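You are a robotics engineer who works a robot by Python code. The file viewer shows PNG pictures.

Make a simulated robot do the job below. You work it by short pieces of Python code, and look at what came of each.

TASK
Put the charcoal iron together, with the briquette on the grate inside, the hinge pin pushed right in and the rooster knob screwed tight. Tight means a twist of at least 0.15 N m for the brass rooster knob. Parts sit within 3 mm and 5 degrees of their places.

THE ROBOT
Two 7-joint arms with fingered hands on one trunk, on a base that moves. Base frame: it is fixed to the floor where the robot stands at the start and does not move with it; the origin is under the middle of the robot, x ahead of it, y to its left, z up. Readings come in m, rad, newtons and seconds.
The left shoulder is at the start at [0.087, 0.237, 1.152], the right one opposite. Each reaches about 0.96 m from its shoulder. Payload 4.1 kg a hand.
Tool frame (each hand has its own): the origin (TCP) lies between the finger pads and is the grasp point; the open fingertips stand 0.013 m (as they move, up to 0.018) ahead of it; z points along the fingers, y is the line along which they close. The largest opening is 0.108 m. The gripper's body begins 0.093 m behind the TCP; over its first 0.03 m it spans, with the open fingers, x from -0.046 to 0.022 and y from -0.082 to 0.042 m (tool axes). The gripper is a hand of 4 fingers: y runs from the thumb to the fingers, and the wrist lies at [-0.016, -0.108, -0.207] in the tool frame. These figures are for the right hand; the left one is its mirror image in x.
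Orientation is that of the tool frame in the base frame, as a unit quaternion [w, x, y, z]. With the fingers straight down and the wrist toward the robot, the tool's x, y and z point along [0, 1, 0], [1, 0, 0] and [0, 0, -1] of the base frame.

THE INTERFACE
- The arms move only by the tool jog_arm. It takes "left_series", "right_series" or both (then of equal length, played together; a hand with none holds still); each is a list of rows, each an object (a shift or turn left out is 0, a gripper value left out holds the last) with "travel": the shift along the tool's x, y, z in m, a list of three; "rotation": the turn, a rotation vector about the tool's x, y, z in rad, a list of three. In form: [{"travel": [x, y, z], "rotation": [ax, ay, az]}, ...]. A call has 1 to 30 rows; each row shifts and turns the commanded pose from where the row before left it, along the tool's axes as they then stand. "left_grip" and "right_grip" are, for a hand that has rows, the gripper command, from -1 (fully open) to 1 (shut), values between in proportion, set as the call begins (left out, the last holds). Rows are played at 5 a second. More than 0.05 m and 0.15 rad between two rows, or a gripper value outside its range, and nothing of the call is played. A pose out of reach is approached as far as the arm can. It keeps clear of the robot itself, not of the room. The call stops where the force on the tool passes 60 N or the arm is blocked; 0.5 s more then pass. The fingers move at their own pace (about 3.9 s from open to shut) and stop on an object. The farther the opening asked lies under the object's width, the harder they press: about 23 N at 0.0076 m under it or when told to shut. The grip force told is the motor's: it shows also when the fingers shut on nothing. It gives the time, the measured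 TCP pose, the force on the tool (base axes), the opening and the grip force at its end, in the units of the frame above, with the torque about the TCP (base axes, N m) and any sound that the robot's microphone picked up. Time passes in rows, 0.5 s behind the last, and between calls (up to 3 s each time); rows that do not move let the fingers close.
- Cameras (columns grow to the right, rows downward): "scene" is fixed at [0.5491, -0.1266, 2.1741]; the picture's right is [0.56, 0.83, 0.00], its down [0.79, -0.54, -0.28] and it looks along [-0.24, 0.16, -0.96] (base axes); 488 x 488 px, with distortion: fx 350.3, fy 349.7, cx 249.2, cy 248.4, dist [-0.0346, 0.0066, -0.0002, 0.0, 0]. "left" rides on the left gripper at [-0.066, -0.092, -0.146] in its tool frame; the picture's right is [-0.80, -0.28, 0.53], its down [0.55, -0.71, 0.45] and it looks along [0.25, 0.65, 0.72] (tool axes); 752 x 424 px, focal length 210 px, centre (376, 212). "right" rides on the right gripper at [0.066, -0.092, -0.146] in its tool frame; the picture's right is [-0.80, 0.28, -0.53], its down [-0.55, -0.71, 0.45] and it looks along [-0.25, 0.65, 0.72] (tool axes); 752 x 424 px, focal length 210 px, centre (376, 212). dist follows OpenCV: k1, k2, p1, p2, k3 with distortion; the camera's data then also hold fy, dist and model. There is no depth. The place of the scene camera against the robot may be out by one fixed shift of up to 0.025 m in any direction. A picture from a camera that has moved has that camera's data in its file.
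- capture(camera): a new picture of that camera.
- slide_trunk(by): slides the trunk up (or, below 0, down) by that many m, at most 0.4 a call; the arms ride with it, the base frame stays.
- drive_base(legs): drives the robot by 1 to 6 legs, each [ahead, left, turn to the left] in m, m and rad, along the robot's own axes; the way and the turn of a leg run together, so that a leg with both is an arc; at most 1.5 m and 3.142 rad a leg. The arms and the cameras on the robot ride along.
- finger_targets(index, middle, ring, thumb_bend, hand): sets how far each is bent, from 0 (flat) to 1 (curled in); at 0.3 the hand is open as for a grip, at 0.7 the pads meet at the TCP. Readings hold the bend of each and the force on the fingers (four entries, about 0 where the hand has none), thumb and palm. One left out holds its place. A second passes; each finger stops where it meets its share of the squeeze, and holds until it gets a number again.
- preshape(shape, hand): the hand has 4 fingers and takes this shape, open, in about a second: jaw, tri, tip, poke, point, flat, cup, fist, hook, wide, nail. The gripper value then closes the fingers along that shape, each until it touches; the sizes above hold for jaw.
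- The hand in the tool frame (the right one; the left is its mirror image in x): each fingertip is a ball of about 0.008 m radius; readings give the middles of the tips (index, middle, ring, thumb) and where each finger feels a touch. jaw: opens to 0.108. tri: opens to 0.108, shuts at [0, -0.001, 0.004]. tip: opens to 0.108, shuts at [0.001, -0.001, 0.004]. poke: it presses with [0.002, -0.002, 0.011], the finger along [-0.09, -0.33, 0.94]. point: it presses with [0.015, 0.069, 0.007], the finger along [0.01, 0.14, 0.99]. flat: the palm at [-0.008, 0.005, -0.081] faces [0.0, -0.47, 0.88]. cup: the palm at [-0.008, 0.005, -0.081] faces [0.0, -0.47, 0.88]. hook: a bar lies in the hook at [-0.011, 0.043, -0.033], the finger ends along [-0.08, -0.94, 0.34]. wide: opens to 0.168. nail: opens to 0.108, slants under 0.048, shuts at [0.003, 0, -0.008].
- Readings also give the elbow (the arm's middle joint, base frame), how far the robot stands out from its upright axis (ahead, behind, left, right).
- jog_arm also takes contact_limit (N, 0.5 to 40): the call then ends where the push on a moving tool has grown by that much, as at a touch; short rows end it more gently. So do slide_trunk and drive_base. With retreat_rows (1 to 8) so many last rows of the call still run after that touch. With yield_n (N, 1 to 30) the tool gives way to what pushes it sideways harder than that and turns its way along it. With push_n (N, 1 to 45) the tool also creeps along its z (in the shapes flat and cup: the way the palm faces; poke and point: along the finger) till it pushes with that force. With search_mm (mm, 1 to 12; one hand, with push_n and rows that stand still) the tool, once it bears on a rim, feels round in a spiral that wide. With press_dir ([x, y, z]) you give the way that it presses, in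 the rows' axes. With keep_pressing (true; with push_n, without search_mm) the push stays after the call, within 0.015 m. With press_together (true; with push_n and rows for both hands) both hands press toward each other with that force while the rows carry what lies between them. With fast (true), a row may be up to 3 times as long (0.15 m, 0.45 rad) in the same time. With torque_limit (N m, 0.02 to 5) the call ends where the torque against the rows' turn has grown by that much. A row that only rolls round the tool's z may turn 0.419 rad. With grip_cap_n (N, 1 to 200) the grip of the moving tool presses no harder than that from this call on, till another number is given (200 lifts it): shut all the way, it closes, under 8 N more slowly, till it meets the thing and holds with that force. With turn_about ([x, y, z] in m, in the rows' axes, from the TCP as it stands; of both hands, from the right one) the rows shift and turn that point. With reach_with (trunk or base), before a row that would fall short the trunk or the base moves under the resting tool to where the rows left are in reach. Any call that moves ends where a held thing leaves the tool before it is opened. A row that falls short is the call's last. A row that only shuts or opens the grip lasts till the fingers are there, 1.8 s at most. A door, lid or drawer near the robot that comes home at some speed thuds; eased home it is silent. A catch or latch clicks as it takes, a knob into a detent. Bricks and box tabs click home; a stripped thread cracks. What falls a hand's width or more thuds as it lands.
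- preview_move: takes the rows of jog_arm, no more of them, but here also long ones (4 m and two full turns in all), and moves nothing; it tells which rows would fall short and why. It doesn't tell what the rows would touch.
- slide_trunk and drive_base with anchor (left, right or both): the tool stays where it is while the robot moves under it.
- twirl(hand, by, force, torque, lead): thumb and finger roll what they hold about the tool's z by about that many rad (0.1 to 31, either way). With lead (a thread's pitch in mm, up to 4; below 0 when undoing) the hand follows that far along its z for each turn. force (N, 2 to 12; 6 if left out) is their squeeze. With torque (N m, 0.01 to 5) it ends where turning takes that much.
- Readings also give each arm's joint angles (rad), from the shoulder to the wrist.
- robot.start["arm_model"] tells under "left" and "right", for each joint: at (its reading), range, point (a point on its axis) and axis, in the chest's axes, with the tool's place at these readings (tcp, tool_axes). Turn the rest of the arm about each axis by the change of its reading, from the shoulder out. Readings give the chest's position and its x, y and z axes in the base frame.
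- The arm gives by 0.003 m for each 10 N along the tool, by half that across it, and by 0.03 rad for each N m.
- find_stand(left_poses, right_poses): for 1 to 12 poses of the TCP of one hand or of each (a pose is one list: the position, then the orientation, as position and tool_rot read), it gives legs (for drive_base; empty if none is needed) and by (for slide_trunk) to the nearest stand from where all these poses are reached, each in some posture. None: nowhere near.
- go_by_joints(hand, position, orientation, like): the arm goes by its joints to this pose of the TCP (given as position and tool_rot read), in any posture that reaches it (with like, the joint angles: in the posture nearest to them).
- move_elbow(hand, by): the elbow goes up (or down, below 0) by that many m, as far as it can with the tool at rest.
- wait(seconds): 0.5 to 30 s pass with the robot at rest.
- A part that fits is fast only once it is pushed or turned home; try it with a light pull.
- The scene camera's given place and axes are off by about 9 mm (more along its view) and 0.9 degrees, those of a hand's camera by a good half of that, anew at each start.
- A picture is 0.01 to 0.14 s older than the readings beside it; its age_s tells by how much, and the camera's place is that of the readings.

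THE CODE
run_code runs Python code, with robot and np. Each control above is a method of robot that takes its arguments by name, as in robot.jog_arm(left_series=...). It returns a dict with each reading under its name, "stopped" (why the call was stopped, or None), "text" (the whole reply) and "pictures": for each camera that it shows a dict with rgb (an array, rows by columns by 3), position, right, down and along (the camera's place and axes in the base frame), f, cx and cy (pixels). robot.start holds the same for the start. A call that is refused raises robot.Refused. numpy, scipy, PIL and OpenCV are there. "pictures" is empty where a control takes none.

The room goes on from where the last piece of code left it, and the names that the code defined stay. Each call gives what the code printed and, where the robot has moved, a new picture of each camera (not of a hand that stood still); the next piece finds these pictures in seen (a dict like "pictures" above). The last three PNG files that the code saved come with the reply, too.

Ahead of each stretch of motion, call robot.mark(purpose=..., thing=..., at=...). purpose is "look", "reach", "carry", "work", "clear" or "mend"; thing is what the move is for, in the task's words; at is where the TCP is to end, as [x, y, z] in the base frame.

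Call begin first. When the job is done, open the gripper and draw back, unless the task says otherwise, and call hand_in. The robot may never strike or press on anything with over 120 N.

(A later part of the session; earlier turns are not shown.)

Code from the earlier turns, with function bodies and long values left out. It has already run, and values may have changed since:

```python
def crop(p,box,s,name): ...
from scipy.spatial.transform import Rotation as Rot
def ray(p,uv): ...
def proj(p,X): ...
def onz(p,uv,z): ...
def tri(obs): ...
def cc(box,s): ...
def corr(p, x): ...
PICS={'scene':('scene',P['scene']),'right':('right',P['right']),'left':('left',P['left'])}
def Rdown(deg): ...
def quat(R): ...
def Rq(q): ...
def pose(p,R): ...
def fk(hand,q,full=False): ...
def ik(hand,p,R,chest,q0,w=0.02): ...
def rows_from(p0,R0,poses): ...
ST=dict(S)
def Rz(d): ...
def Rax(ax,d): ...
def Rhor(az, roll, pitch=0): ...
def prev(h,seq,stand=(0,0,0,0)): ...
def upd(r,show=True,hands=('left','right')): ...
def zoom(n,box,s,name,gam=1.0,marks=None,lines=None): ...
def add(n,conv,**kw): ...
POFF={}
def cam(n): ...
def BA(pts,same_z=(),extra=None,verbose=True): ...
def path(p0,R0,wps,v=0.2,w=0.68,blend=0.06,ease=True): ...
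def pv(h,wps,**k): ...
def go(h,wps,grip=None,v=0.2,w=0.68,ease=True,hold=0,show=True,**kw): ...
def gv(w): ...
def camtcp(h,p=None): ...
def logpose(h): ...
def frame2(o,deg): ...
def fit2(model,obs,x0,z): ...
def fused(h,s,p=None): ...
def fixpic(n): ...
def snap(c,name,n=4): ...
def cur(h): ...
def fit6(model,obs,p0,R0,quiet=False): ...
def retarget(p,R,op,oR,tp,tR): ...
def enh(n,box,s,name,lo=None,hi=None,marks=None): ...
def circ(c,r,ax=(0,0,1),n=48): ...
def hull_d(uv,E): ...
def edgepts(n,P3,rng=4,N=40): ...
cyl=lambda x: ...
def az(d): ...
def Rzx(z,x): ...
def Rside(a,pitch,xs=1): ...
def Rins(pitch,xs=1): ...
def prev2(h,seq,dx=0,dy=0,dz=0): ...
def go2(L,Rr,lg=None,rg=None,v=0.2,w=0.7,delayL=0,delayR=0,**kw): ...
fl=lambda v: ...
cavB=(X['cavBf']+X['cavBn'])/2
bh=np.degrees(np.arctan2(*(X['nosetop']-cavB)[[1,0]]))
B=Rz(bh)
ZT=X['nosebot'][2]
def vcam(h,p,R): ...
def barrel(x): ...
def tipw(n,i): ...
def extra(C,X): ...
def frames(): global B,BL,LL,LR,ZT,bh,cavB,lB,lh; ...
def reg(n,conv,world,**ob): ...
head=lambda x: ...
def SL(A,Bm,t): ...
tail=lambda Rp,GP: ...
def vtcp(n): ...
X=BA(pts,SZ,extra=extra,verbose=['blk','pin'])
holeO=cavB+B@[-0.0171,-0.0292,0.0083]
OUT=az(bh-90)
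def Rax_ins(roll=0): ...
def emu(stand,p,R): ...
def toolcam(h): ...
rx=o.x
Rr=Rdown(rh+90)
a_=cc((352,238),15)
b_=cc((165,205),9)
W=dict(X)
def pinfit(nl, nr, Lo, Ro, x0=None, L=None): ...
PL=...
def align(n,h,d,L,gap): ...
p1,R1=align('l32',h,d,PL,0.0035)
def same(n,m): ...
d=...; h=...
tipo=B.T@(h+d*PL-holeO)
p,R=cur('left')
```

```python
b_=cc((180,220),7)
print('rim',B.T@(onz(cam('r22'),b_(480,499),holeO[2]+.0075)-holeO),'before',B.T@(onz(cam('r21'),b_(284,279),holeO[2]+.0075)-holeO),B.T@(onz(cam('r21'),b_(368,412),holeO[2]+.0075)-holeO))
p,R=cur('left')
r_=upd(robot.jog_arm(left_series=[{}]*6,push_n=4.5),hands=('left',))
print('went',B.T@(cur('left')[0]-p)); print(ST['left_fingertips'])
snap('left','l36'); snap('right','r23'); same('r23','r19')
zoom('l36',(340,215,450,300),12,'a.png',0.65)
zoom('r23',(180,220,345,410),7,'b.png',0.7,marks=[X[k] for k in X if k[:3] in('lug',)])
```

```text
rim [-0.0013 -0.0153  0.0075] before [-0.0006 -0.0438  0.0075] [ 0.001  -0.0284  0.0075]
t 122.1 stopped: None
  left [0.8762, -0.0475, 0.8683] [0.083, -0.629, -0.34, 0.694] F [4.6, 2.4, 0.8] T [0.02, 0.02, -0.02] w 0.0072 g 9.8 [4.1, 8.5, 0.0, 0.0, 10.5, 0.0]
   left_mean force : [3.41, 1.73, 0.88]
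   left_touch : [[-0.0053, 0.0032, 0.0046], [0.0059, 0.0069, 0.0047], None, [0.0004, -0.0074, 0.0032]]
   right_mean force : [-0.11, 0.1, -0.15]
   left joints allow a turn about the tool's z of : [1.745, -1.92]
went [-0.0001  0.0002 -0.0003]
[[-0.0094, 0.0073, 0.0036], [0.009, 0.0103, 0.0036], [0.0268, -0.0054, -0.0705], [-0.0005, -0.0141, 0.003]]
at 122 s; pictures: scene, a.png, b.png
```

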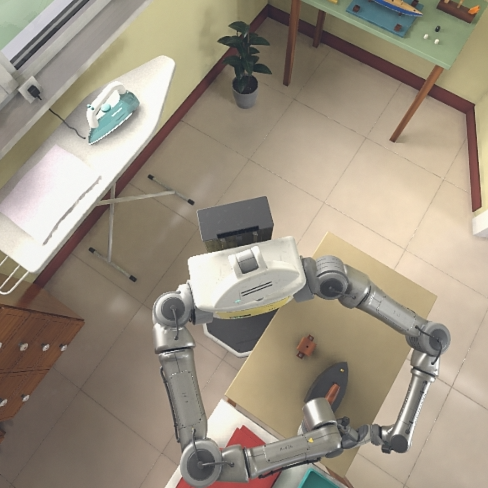

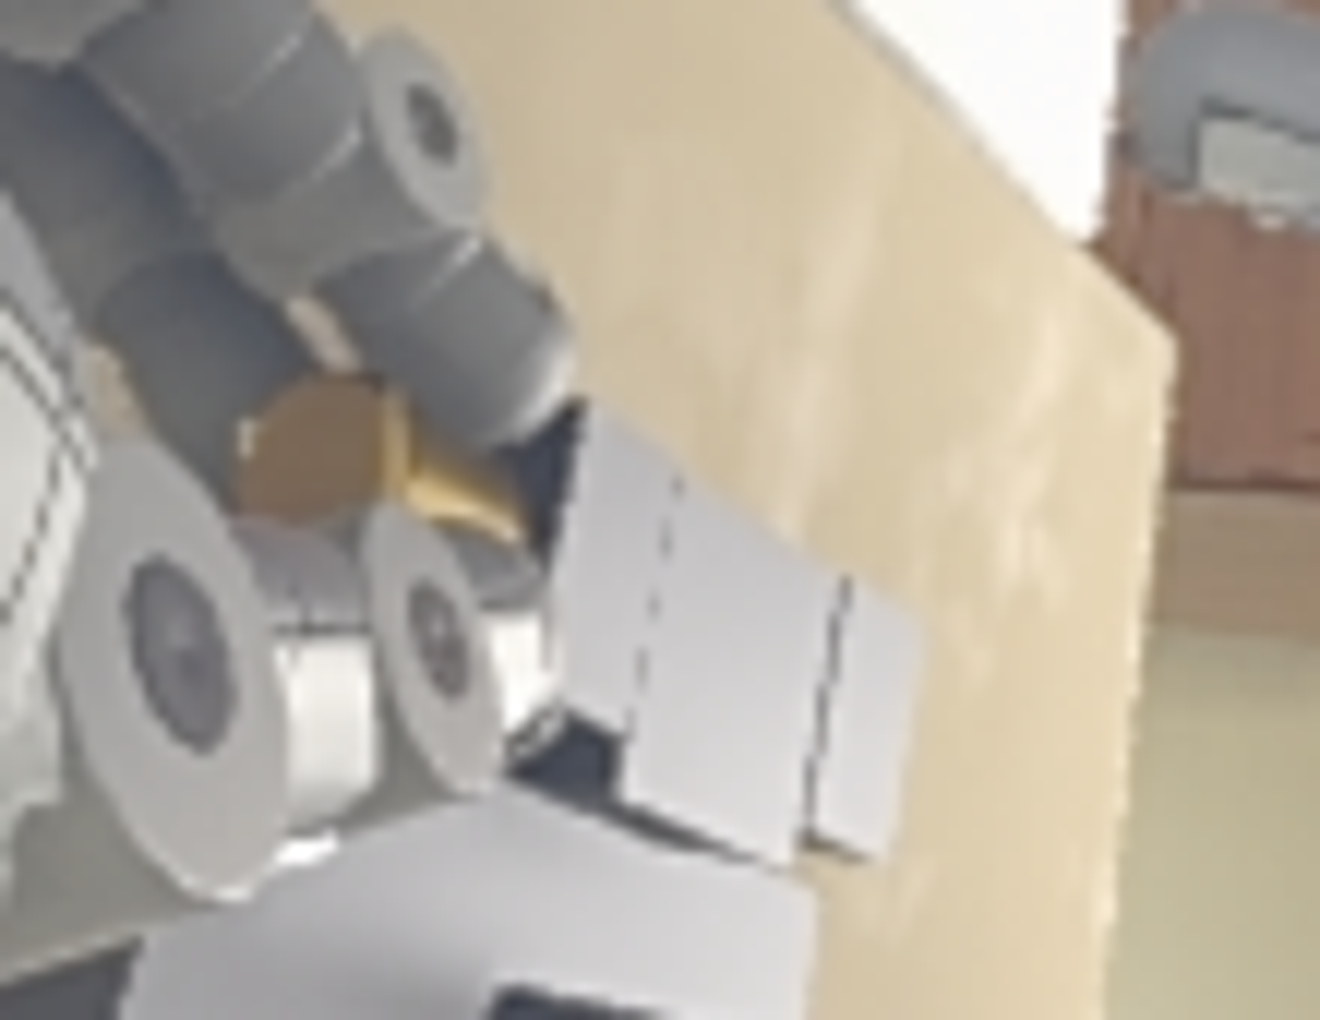

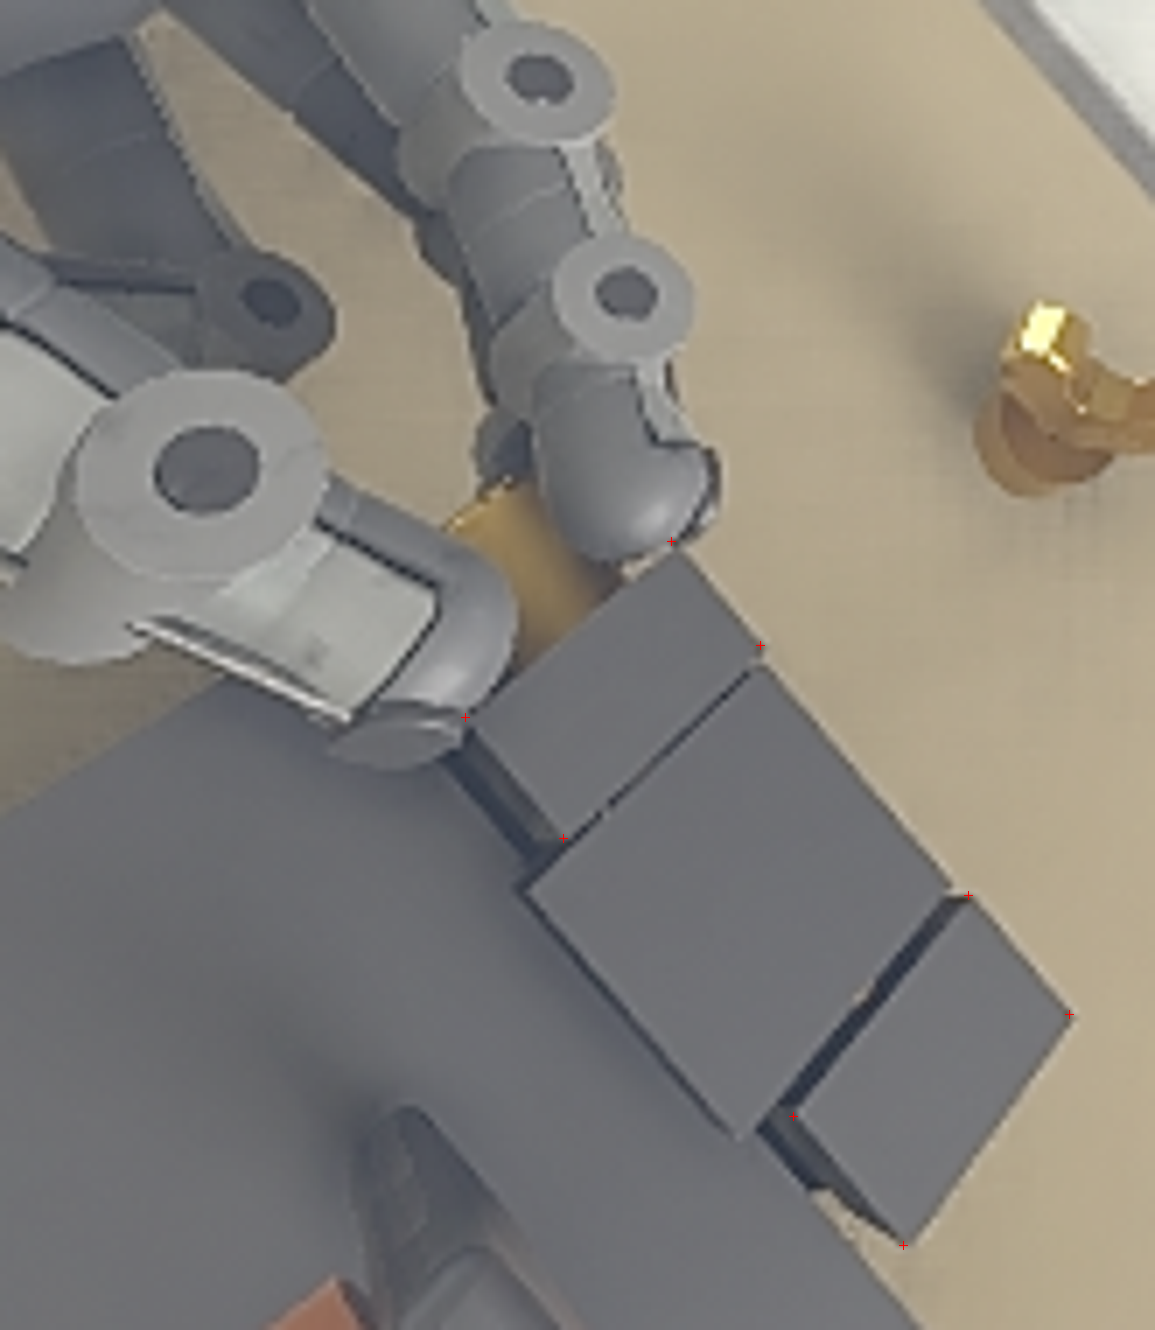

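```python
p,R=cur('left')
r_=upd(robot.jog_arm(left_series=[dict(travel=[0,0,-.0008])]*4+[{}]*3,contact_limit=8),hands=('left',))
print('went',B.T@(cur('left')[0]-p))
snap('right','r24'); same('r24','r19')
zoom('r24',(180,220,345,410),7,'b.png',0.7,marks=[X[k] for k in X if k[:3] in('lug',)])
```

```text
t 124.0 stopped: None
  left [0.8775, -0.0486, 0.8681] [0.084, -0.629, -0.339, 0.695] F [-0.4, 0.7, 0.1] T [-0.02, 0.0, -0.05] w 0.0073 g 6.8 [2.7, 5.4, 0.0, 0.1, 6.3, 0.1]
   left_mean force : [-0.31, 0.32, -0.07]
   left_touch : [[-0.0047, 0.0029, 0.0041], [0.0062, 0.0056, 0.0041], None, [0.0005, -0.0079, 0.0029]]
   right_mean force : [0.01, -0.02, 0.03]
   left joints allow a turn about the tool's z of : [1.571, -1.92]
went [-0.0012 -0.0007 -0.0003]
at 124 s; pictures: scene, b.png
```

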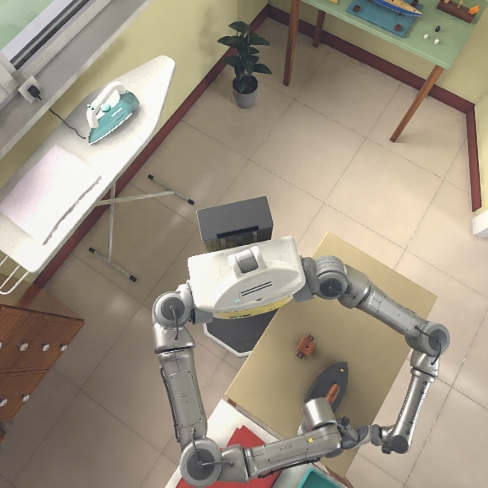

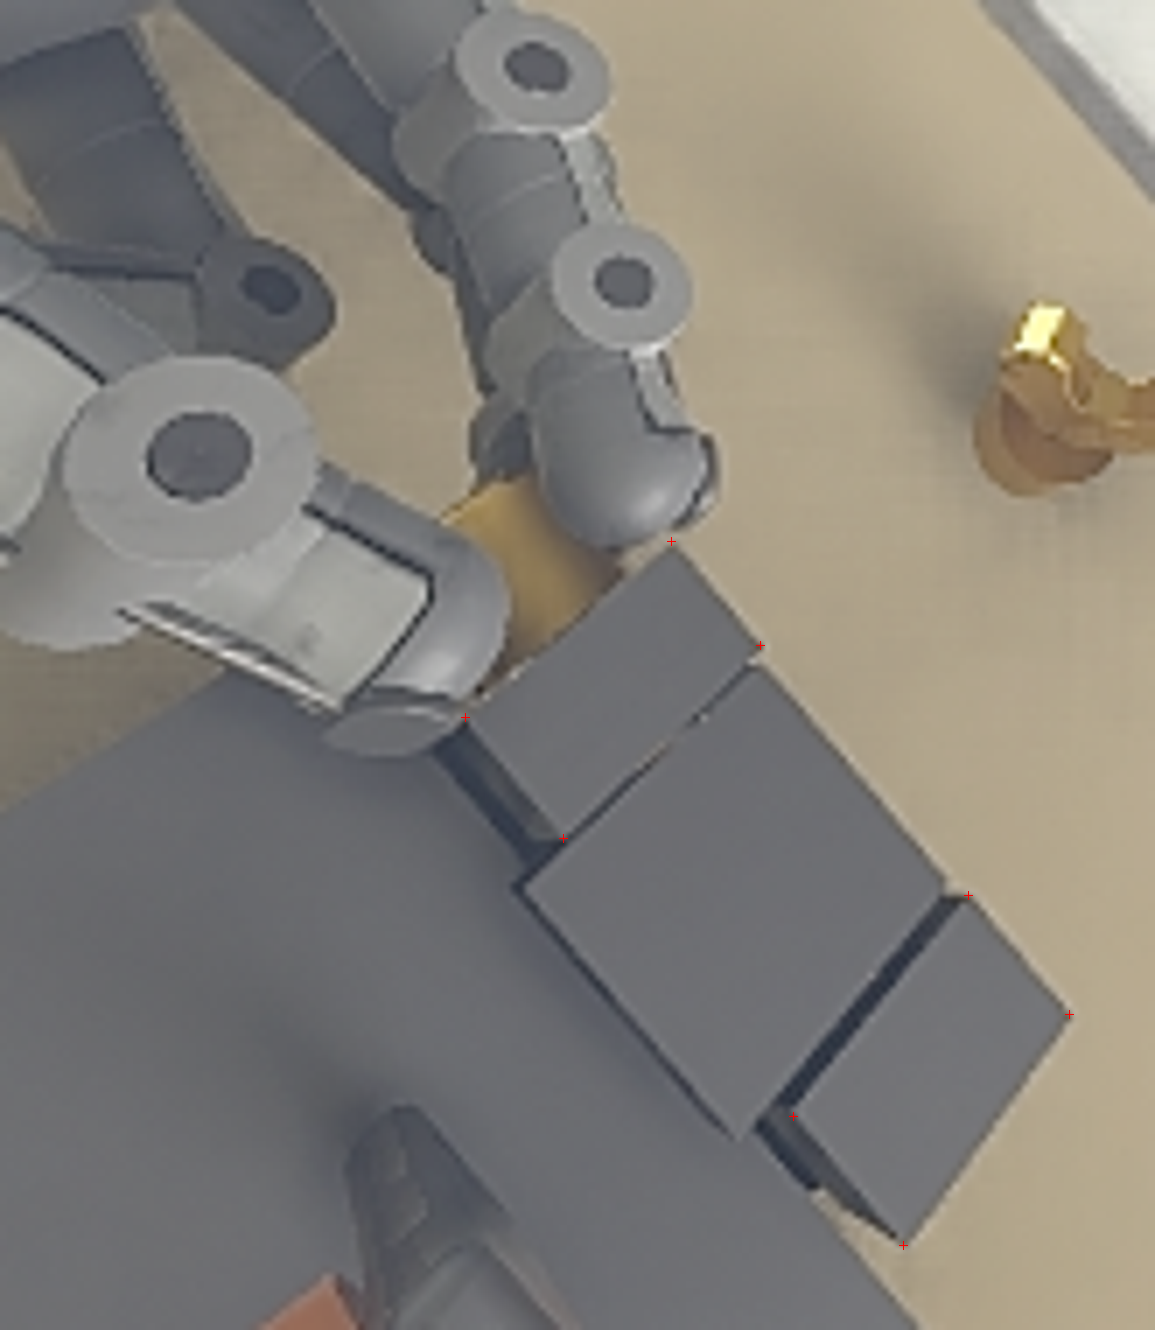

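```python
p,R=cur('left')
r_=upd(robot.jog_arm(left_series=[{}]*6,push_n=7.5),hands=('left',))
print('went',B.T@(cur('left')[0]-p))
snap('right','r25'); same('r25','r19')
zoom('r25',(180,220,345,410),7,'a.png',0.7,marks=[X[k] for k in X if k[:3] in('lug',)])
robot.mark(purpose='clear',thing='hinge pin',at=fl(p+OUT*.04+[0,0,.015]))
r_=upd(robot.jog_arm(left_series=[dict(travel=[0,0,-.0015]),dict(travel=[0,0,-.0012])]+[{}]*3,left_grip=gv(0.024)),hands=('left',)); print(ST['left_fingertips'])
snap('right','r26'); same('r26','r19'); snap('left','l37')
zoom('r26',(180,220,345,410),7,'b.png',0.7,marks=[X[k] for k in X if k[:3] in('lug',)])
zoom('l37',(340,215,450,300),12,'c.png',0.65)
```

```text
t 125.7 stopped: None
  left [0.8719, -0.0512, 0.8687] [0.084, -0.63, -0.34, 0.693] F [2.3, 0.5, -0.1] T [-0.02, -0.04, 0.0] w 0.0077 g 9.4 [4.7, 8.8, 0.0, 0.1, 8.4, 0.1]
   left_mean force : [3.26, 0.95, 0.23]
   left_touch : [[-0.005, 0.004, 0.0043], [0.0069, 0.0063, 0.005], None, [0.0016, -0.0083, 0.0031]]
   right_mean force : [0.2, 0.05, 0.2]
   left joints allow a turn about the tool's z of : [1.745, -1.92]
went [-0.0001  0.0059  0.0004]
t 127.2 stopped: None
  left [0.8739, -0.0508, 0.8675] [0.082, -0.629, -0.339, 0.695] F [0.4, 0.5, 0.3] T [0.0, 0.05, -0.01] w 0.0254 g 0.1 [0.1, 0.1, 0.1, 0.0, 0.1, 0.1]
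   left_mean force : [0.23, 0.17, -0.16]
   right_mean force : [0.01, 0.03, 0.08]
   left joints allow a turn about the tool's z of : [1.745, -1.92]
[[-0.0088, 0.02, 0.0036], [0.009, 0.02, 0.0037], [0.027, -0.0083, -0.0605], [0.0017, -0.0207, 0.0033]]
at 127 s; pictures: scene, left, a.png, b.png, c.png
```

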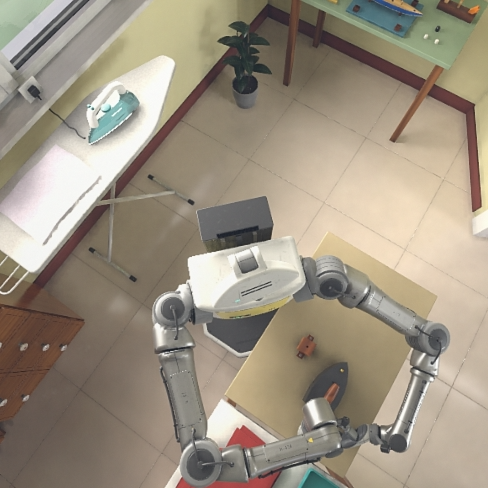

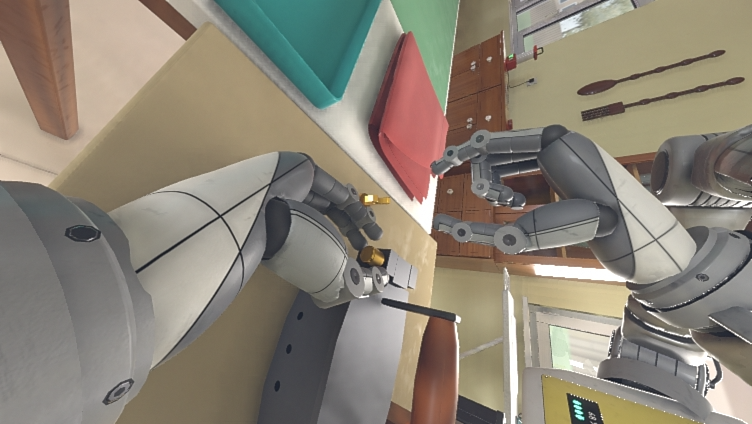

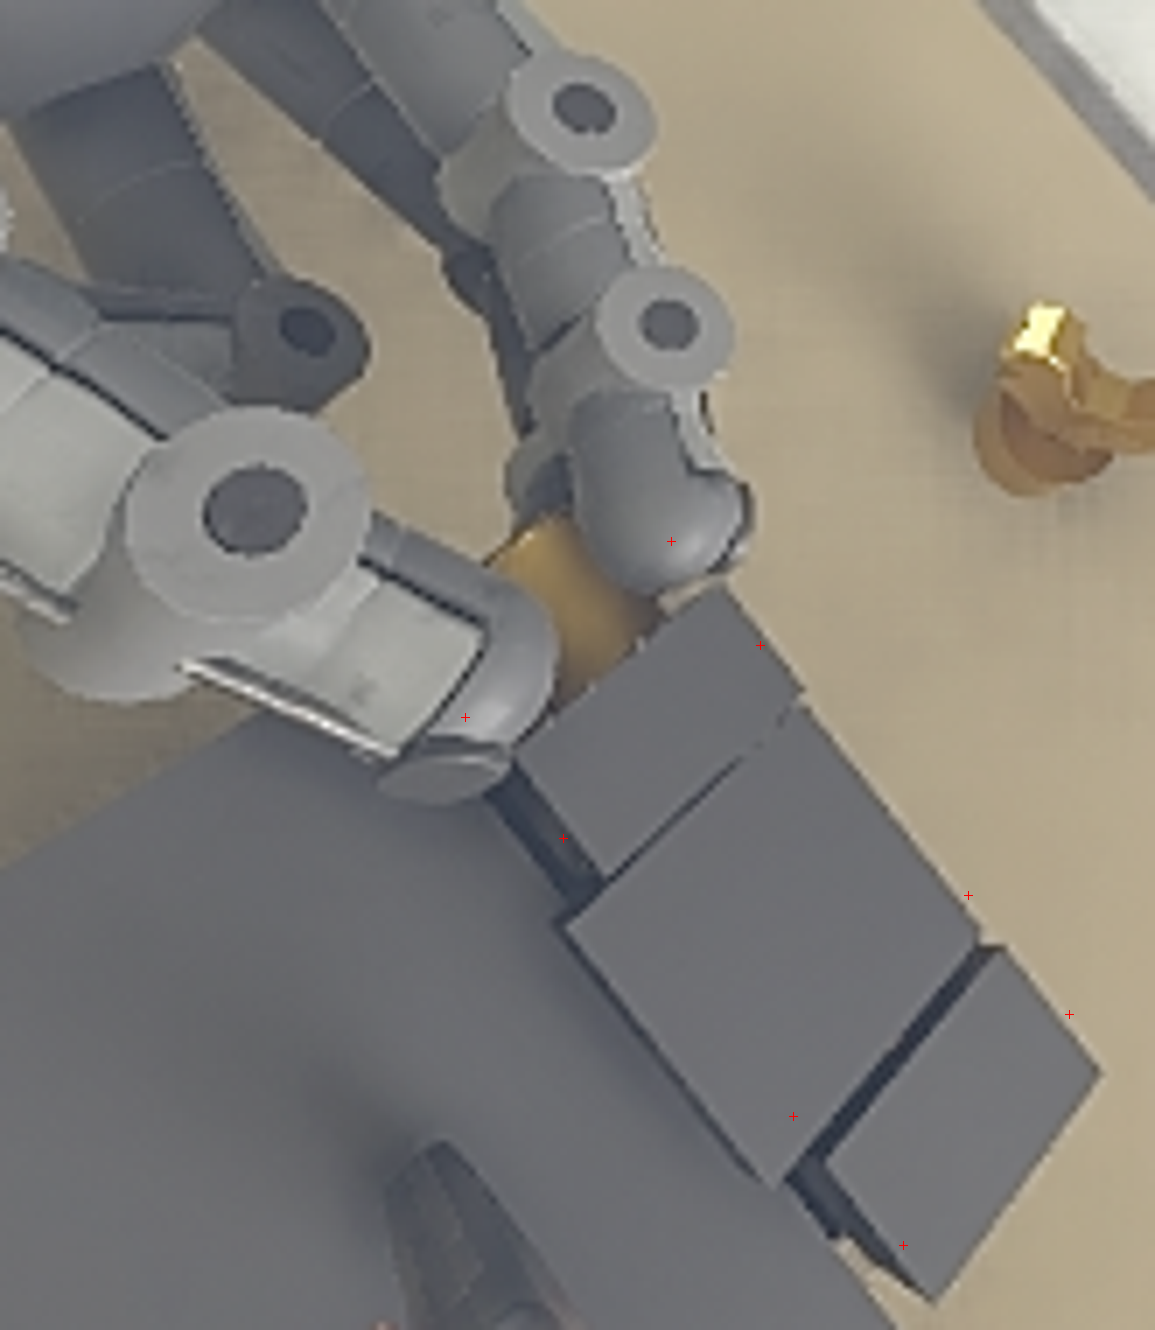

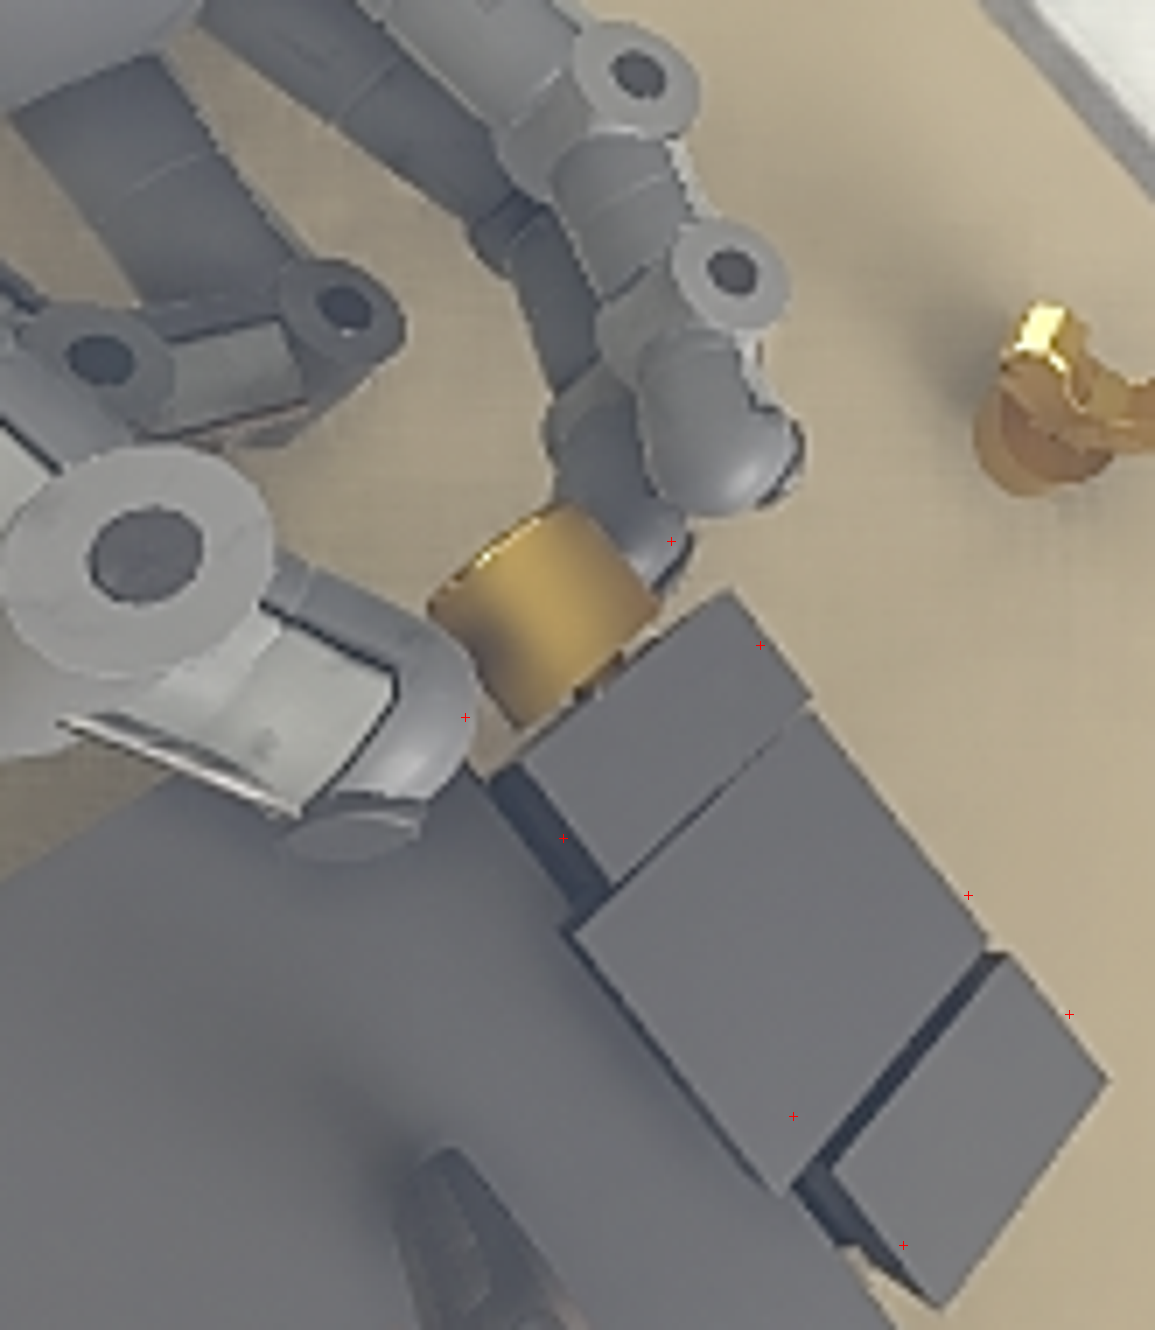

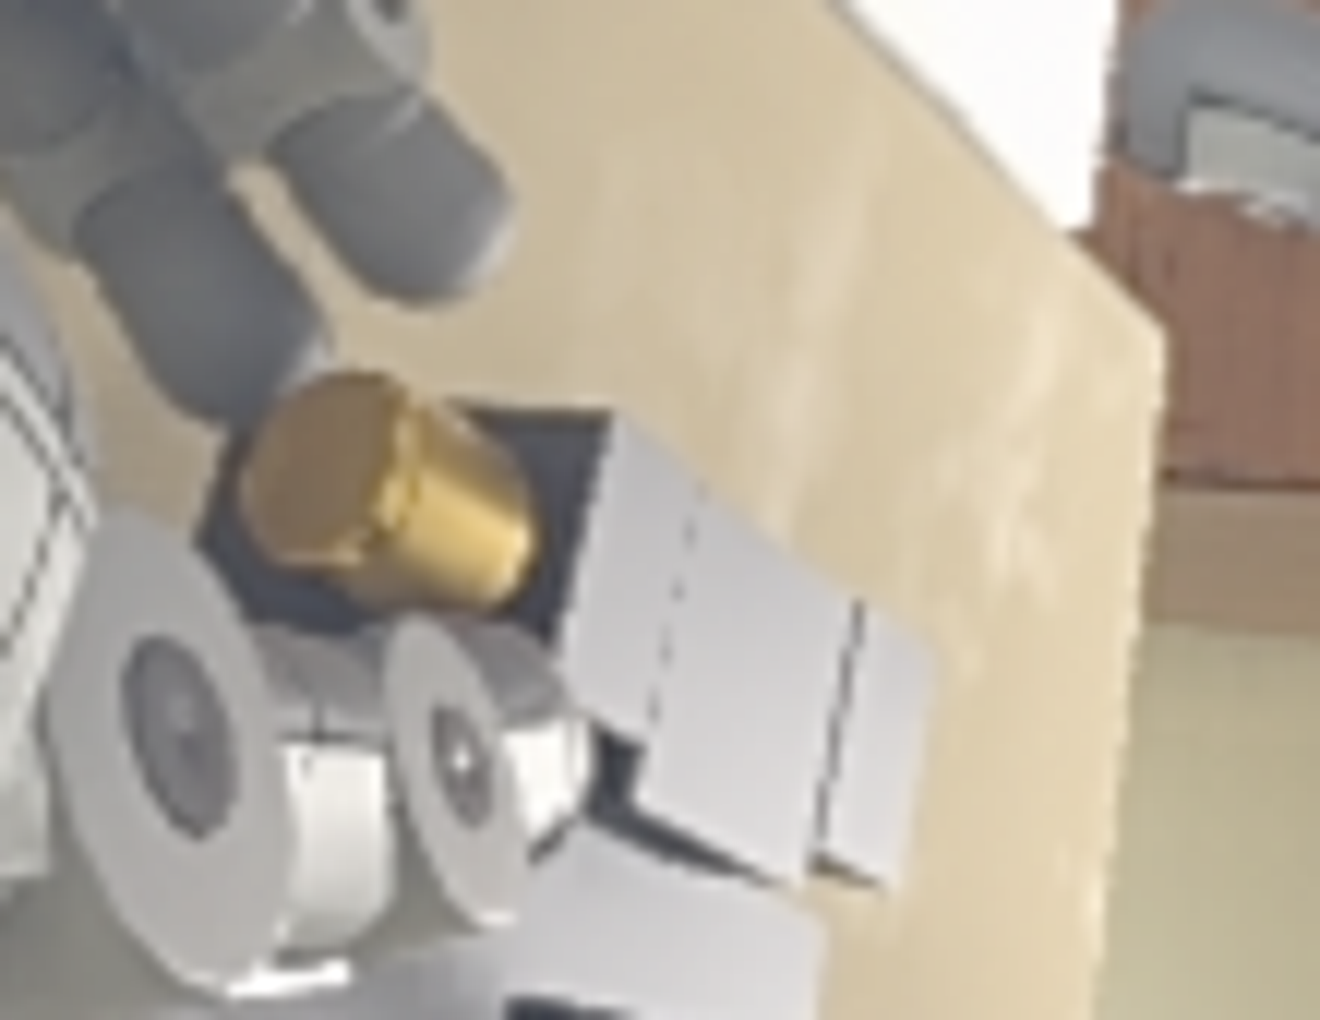

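```python
b_=cc((180,220),7)
ob=dict(lugF_ob=(729,588),lugF_of=(520,760),lugF_ib=(813,696),lugF_if=(612,885),lugN_ib=(1009,953),lugN_ob=(1111,1079),lugN_of=(939,1312),lugN_if=(831,1171))
bxx=fit2(BL,[('r26',k,b_(*v)) for k,v in ob.items()],[cavB[0],cavB[1],bh],cavB[2])
cB2=np.r_[bxx[:2],cavB[2]]; B2=Rz(bxx[2]); hole2=cB2+B2@[-0.0171,-0.0292,0.0083]; OUT2=az(bxx[2]-90)
print('rim',B2.T@(onz(cam('r26'),b_(498,547),holeO[2]+.0075)-hole2),'under',B2.T@(onz(cam('r26'),b_(591,667),holeO[2]+.0075)-hole2))
p,R=cur('left')
robot.mark(purpose='mend',thing='hinge pin',at=fl(p-OUT2*.002))
upd(robot.jog_arm(left_series=[{}],left_grip=1,grip_cap_n=8),hands=('left',))
r_=go('left',[(p-OUT2*.0045,R)],v=0.004,contact_limit=2)
print('went',B2.T@(cur('left')[0]-p))
snap('right','r27'); same('r27','r19')
zoom('r27',(180,220,345,410),7,'a.png',0.7,marks=[cB2+B2@BL[k] for k in ob])
```

```text
fit [  0.8249  -0.0473 108.791 ] [-0.4 -0.2  0.3 -0.1 -0.3 -0.3  0.4 -0.   0.1  0.2 -0.5 -0.1  0.  -0.1  0.3  0.6]
rim [ 0.0018 -0.0171  0.0075] under [ 0.0017 -0.0025  0.0075]
t 128.9 stopped: None
  left [0.874, -0.0508, 0.8677] [0.082, -0.629, -0.339, 0.695] F [0.7, -1.1, 0.9] T [-0.01, 0.0, 0.02] w 0.0048 g 6.6 [2.5, 4.2, 0.0, 0.1, 6.3, 0.0]
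   left_mean force : [0.14, 0.05, 0.12]
   left_touch : [[-0.0035, 0.0044, 0.0042], [0.006, 0.0073, 0.0051], None, [0.0009, -0.0068, 0.004]]
   right_mean force : [0.02, -0.06, 0.1]
   left joints allow a turn about the tool's z of : [1.745, -1.92]
t 130.3 stopped: stopped in row 4 (left hand): the force on the tool changed by as much as was asked; the commanded pose now lies on the row's line, as far along as the tool got
  left [0.8734, -0.0507, 0.8675] [0.082, -0.629, -0.339, 0.695] F [1.4, 0.2, 0.5] T [-0.02, 0.02, -0.01] w 0.0045 g 7.8 [3.7, 6.9, 0.1, 0.1, 8.5, 0.0]
   left_touch : [[-0.0047, 0.004, 0.0046], [0.0062, 0.007, 0.0048], None, [0.0006, -0.0072, 0.0037]]
   left joints allow a turn about the tool's z of : [1.745, -1.92]
   stopped in row 4 (left hand) : the force on the tool changed by as much as was asked; the commanded pose now lies on the row's line, as far along as the tool got
went [0.0003 0.0006 0.0002]
at 130 s; pictures: scene, left, a.png
```

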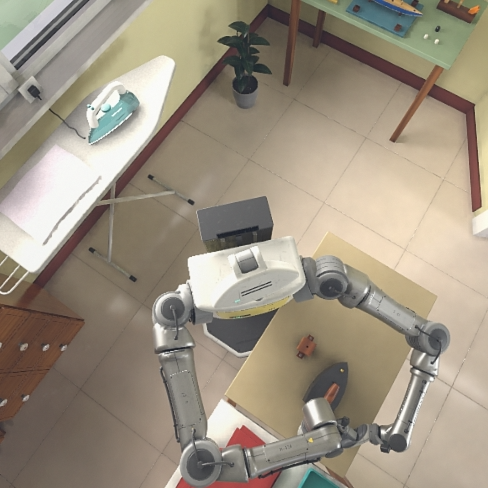

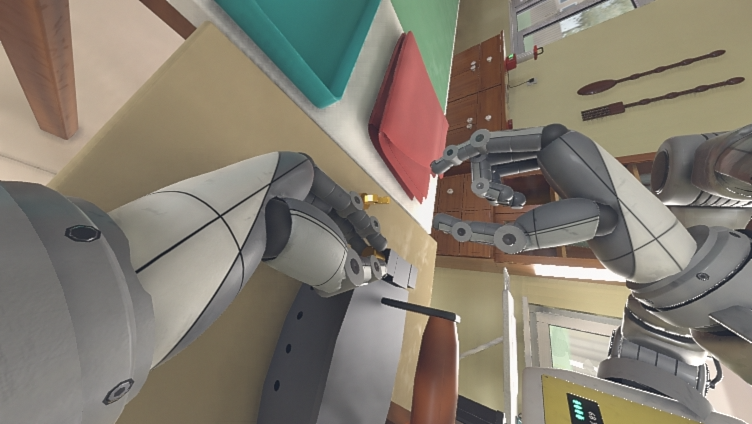

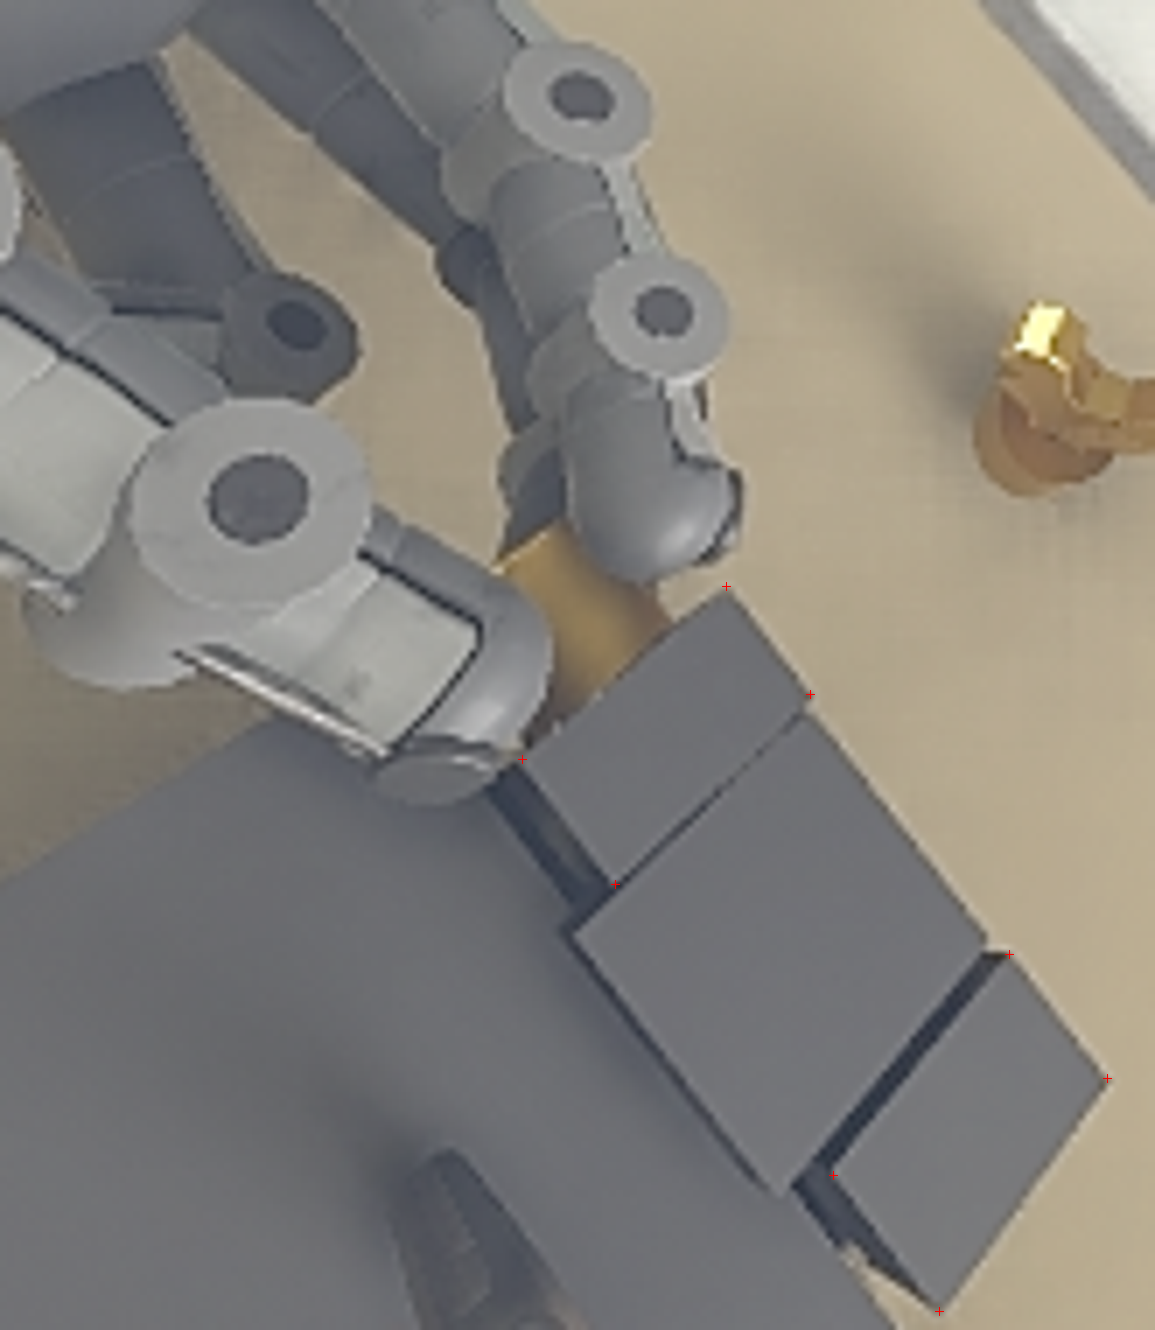

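```python
p,R=cur('left')
robot.mark(purpose='clear',thing='hinge pin',at=fl(p+OUT*.04+[0,0,.015]))
upd(robot.jog_arm(left_series=[{}],left_grip=gv(0.024)),hands=('left',))
snap('right','r28'); same('r28','r19'); snap('left','l38')
zoom('r28',(180,220,345,410),7,'a.png',0.7,marks=[cB2+B2@BL[k] for k in ob])
zoom('l38',(400,100,752,330),4,'b.png',0.8)
stud=cB2+B2@[0.16,0,0]; SP=stud+[0,0,.032]; print(stud)
RG=np.array([rx[0],rx[1],ZT+0.0265])
for dz in (0,0.06,0.12):
  for y0 in (10,-15,-35):
    seq=[(RG,Rr),(RG+[0,0,.12],Rr),(SP+[0,0,.1],Rdown(y0)),(SP,Rdown(y0))]+[(SP,Rdown(y0-a)) for a in (45,90,135,160,180,200,135,90,45,0)]
    print(dz,y0,prev2('right',seq,0,0,dz)[:170])
```

```text
t 131.8 stopped: None
  left [0.8727, -0.0505, 0.8682] [0.082, -0.629, -0.339, 0.695] F [0.7, 0.3, -0.9] T [0.0, -0.03, -0.02] w 0.0251 g 0.1 [0.0, 0.1, 0.0, 0.1, 0.0, 0.0]
   left_mean force : [0.38, -0.04, 0.06]
   right_mean force : [0.21, 0.07, -0.22]
   left joints allow a turn about the tool's z of : [1.745, -1.92]
[0.7733 0.1042 0.8607]
0 10 right hand would fall short: row 5, 6, 7, 8, 9, 10, 11, 12, 13 (row 5: the arm would meet the robot's body; short by 0.0 m and 0.192 rad; another posture of the arm reach
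0 -15 right hand would fall short: row 5, 6, 7, 8, 9, 10, 11, 12, 13, 14 (row 5: the arm would meet the robot's body; short by 0.0 m and 0.559 rad; another posture of the arm r
0 -35 right hand would fall short: row 3, 4, 5, 6, 7, 8, 9, 10, 11, 12, 13, 14 (row 3: the arm would meet the robot's body; short by 0.022 m and 0.017 rad; the last pose is in 
0.06 10 right hand would fall short: row 5, 6, 7, 8, 9, 10, 11, 12, 13 (row 5: the arm would meet the robot's body; short by 0.0 m and 0.07 rad; another posture of the arm reache
0.06 -15 right hand would fall short: row 5, 6, 7, 8, 9, 10, 11, 12, 13, 14 (row 5: the arm would meet the robot's body; short by 0.0 m and 0.646 rad; another posture of the arm r
0.06 -35 right hand would fall short: row 3, 4, 5, 6, 7, 8, 9, 10, 11, 12, 13, 14 (row 3: the arm would meet the robot's body; short by 0.022 m and 0.017 rad; the last pose is in 
0.12 10 right hand would fall short: row 5, 6, 7, 8, 9, 10, 11, 12, 13 (row 5: the arm would meet the robot's body; short by 0.0 m and 0.122 rad; another posture of the arm reach
0.12 -15 right hand would fall short: row 5, 6, 7, 8, 9, 10, 11, 12, 13, 14 (row 5: the arm would meet the robot's body; short by 0.0 m and 0.663 rad; another posture of the arm r
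0.12 -35 right hand would fall short: row 3, 4, 5, 6, 7, 8, 9, 10, 11, 12, 13, 14 (row 3: the arm would meet the robot's body; short by 0.02 m and 0.017 rad; another posture of th
at 132 s; pictures: scene, left, a.png, b.png
```

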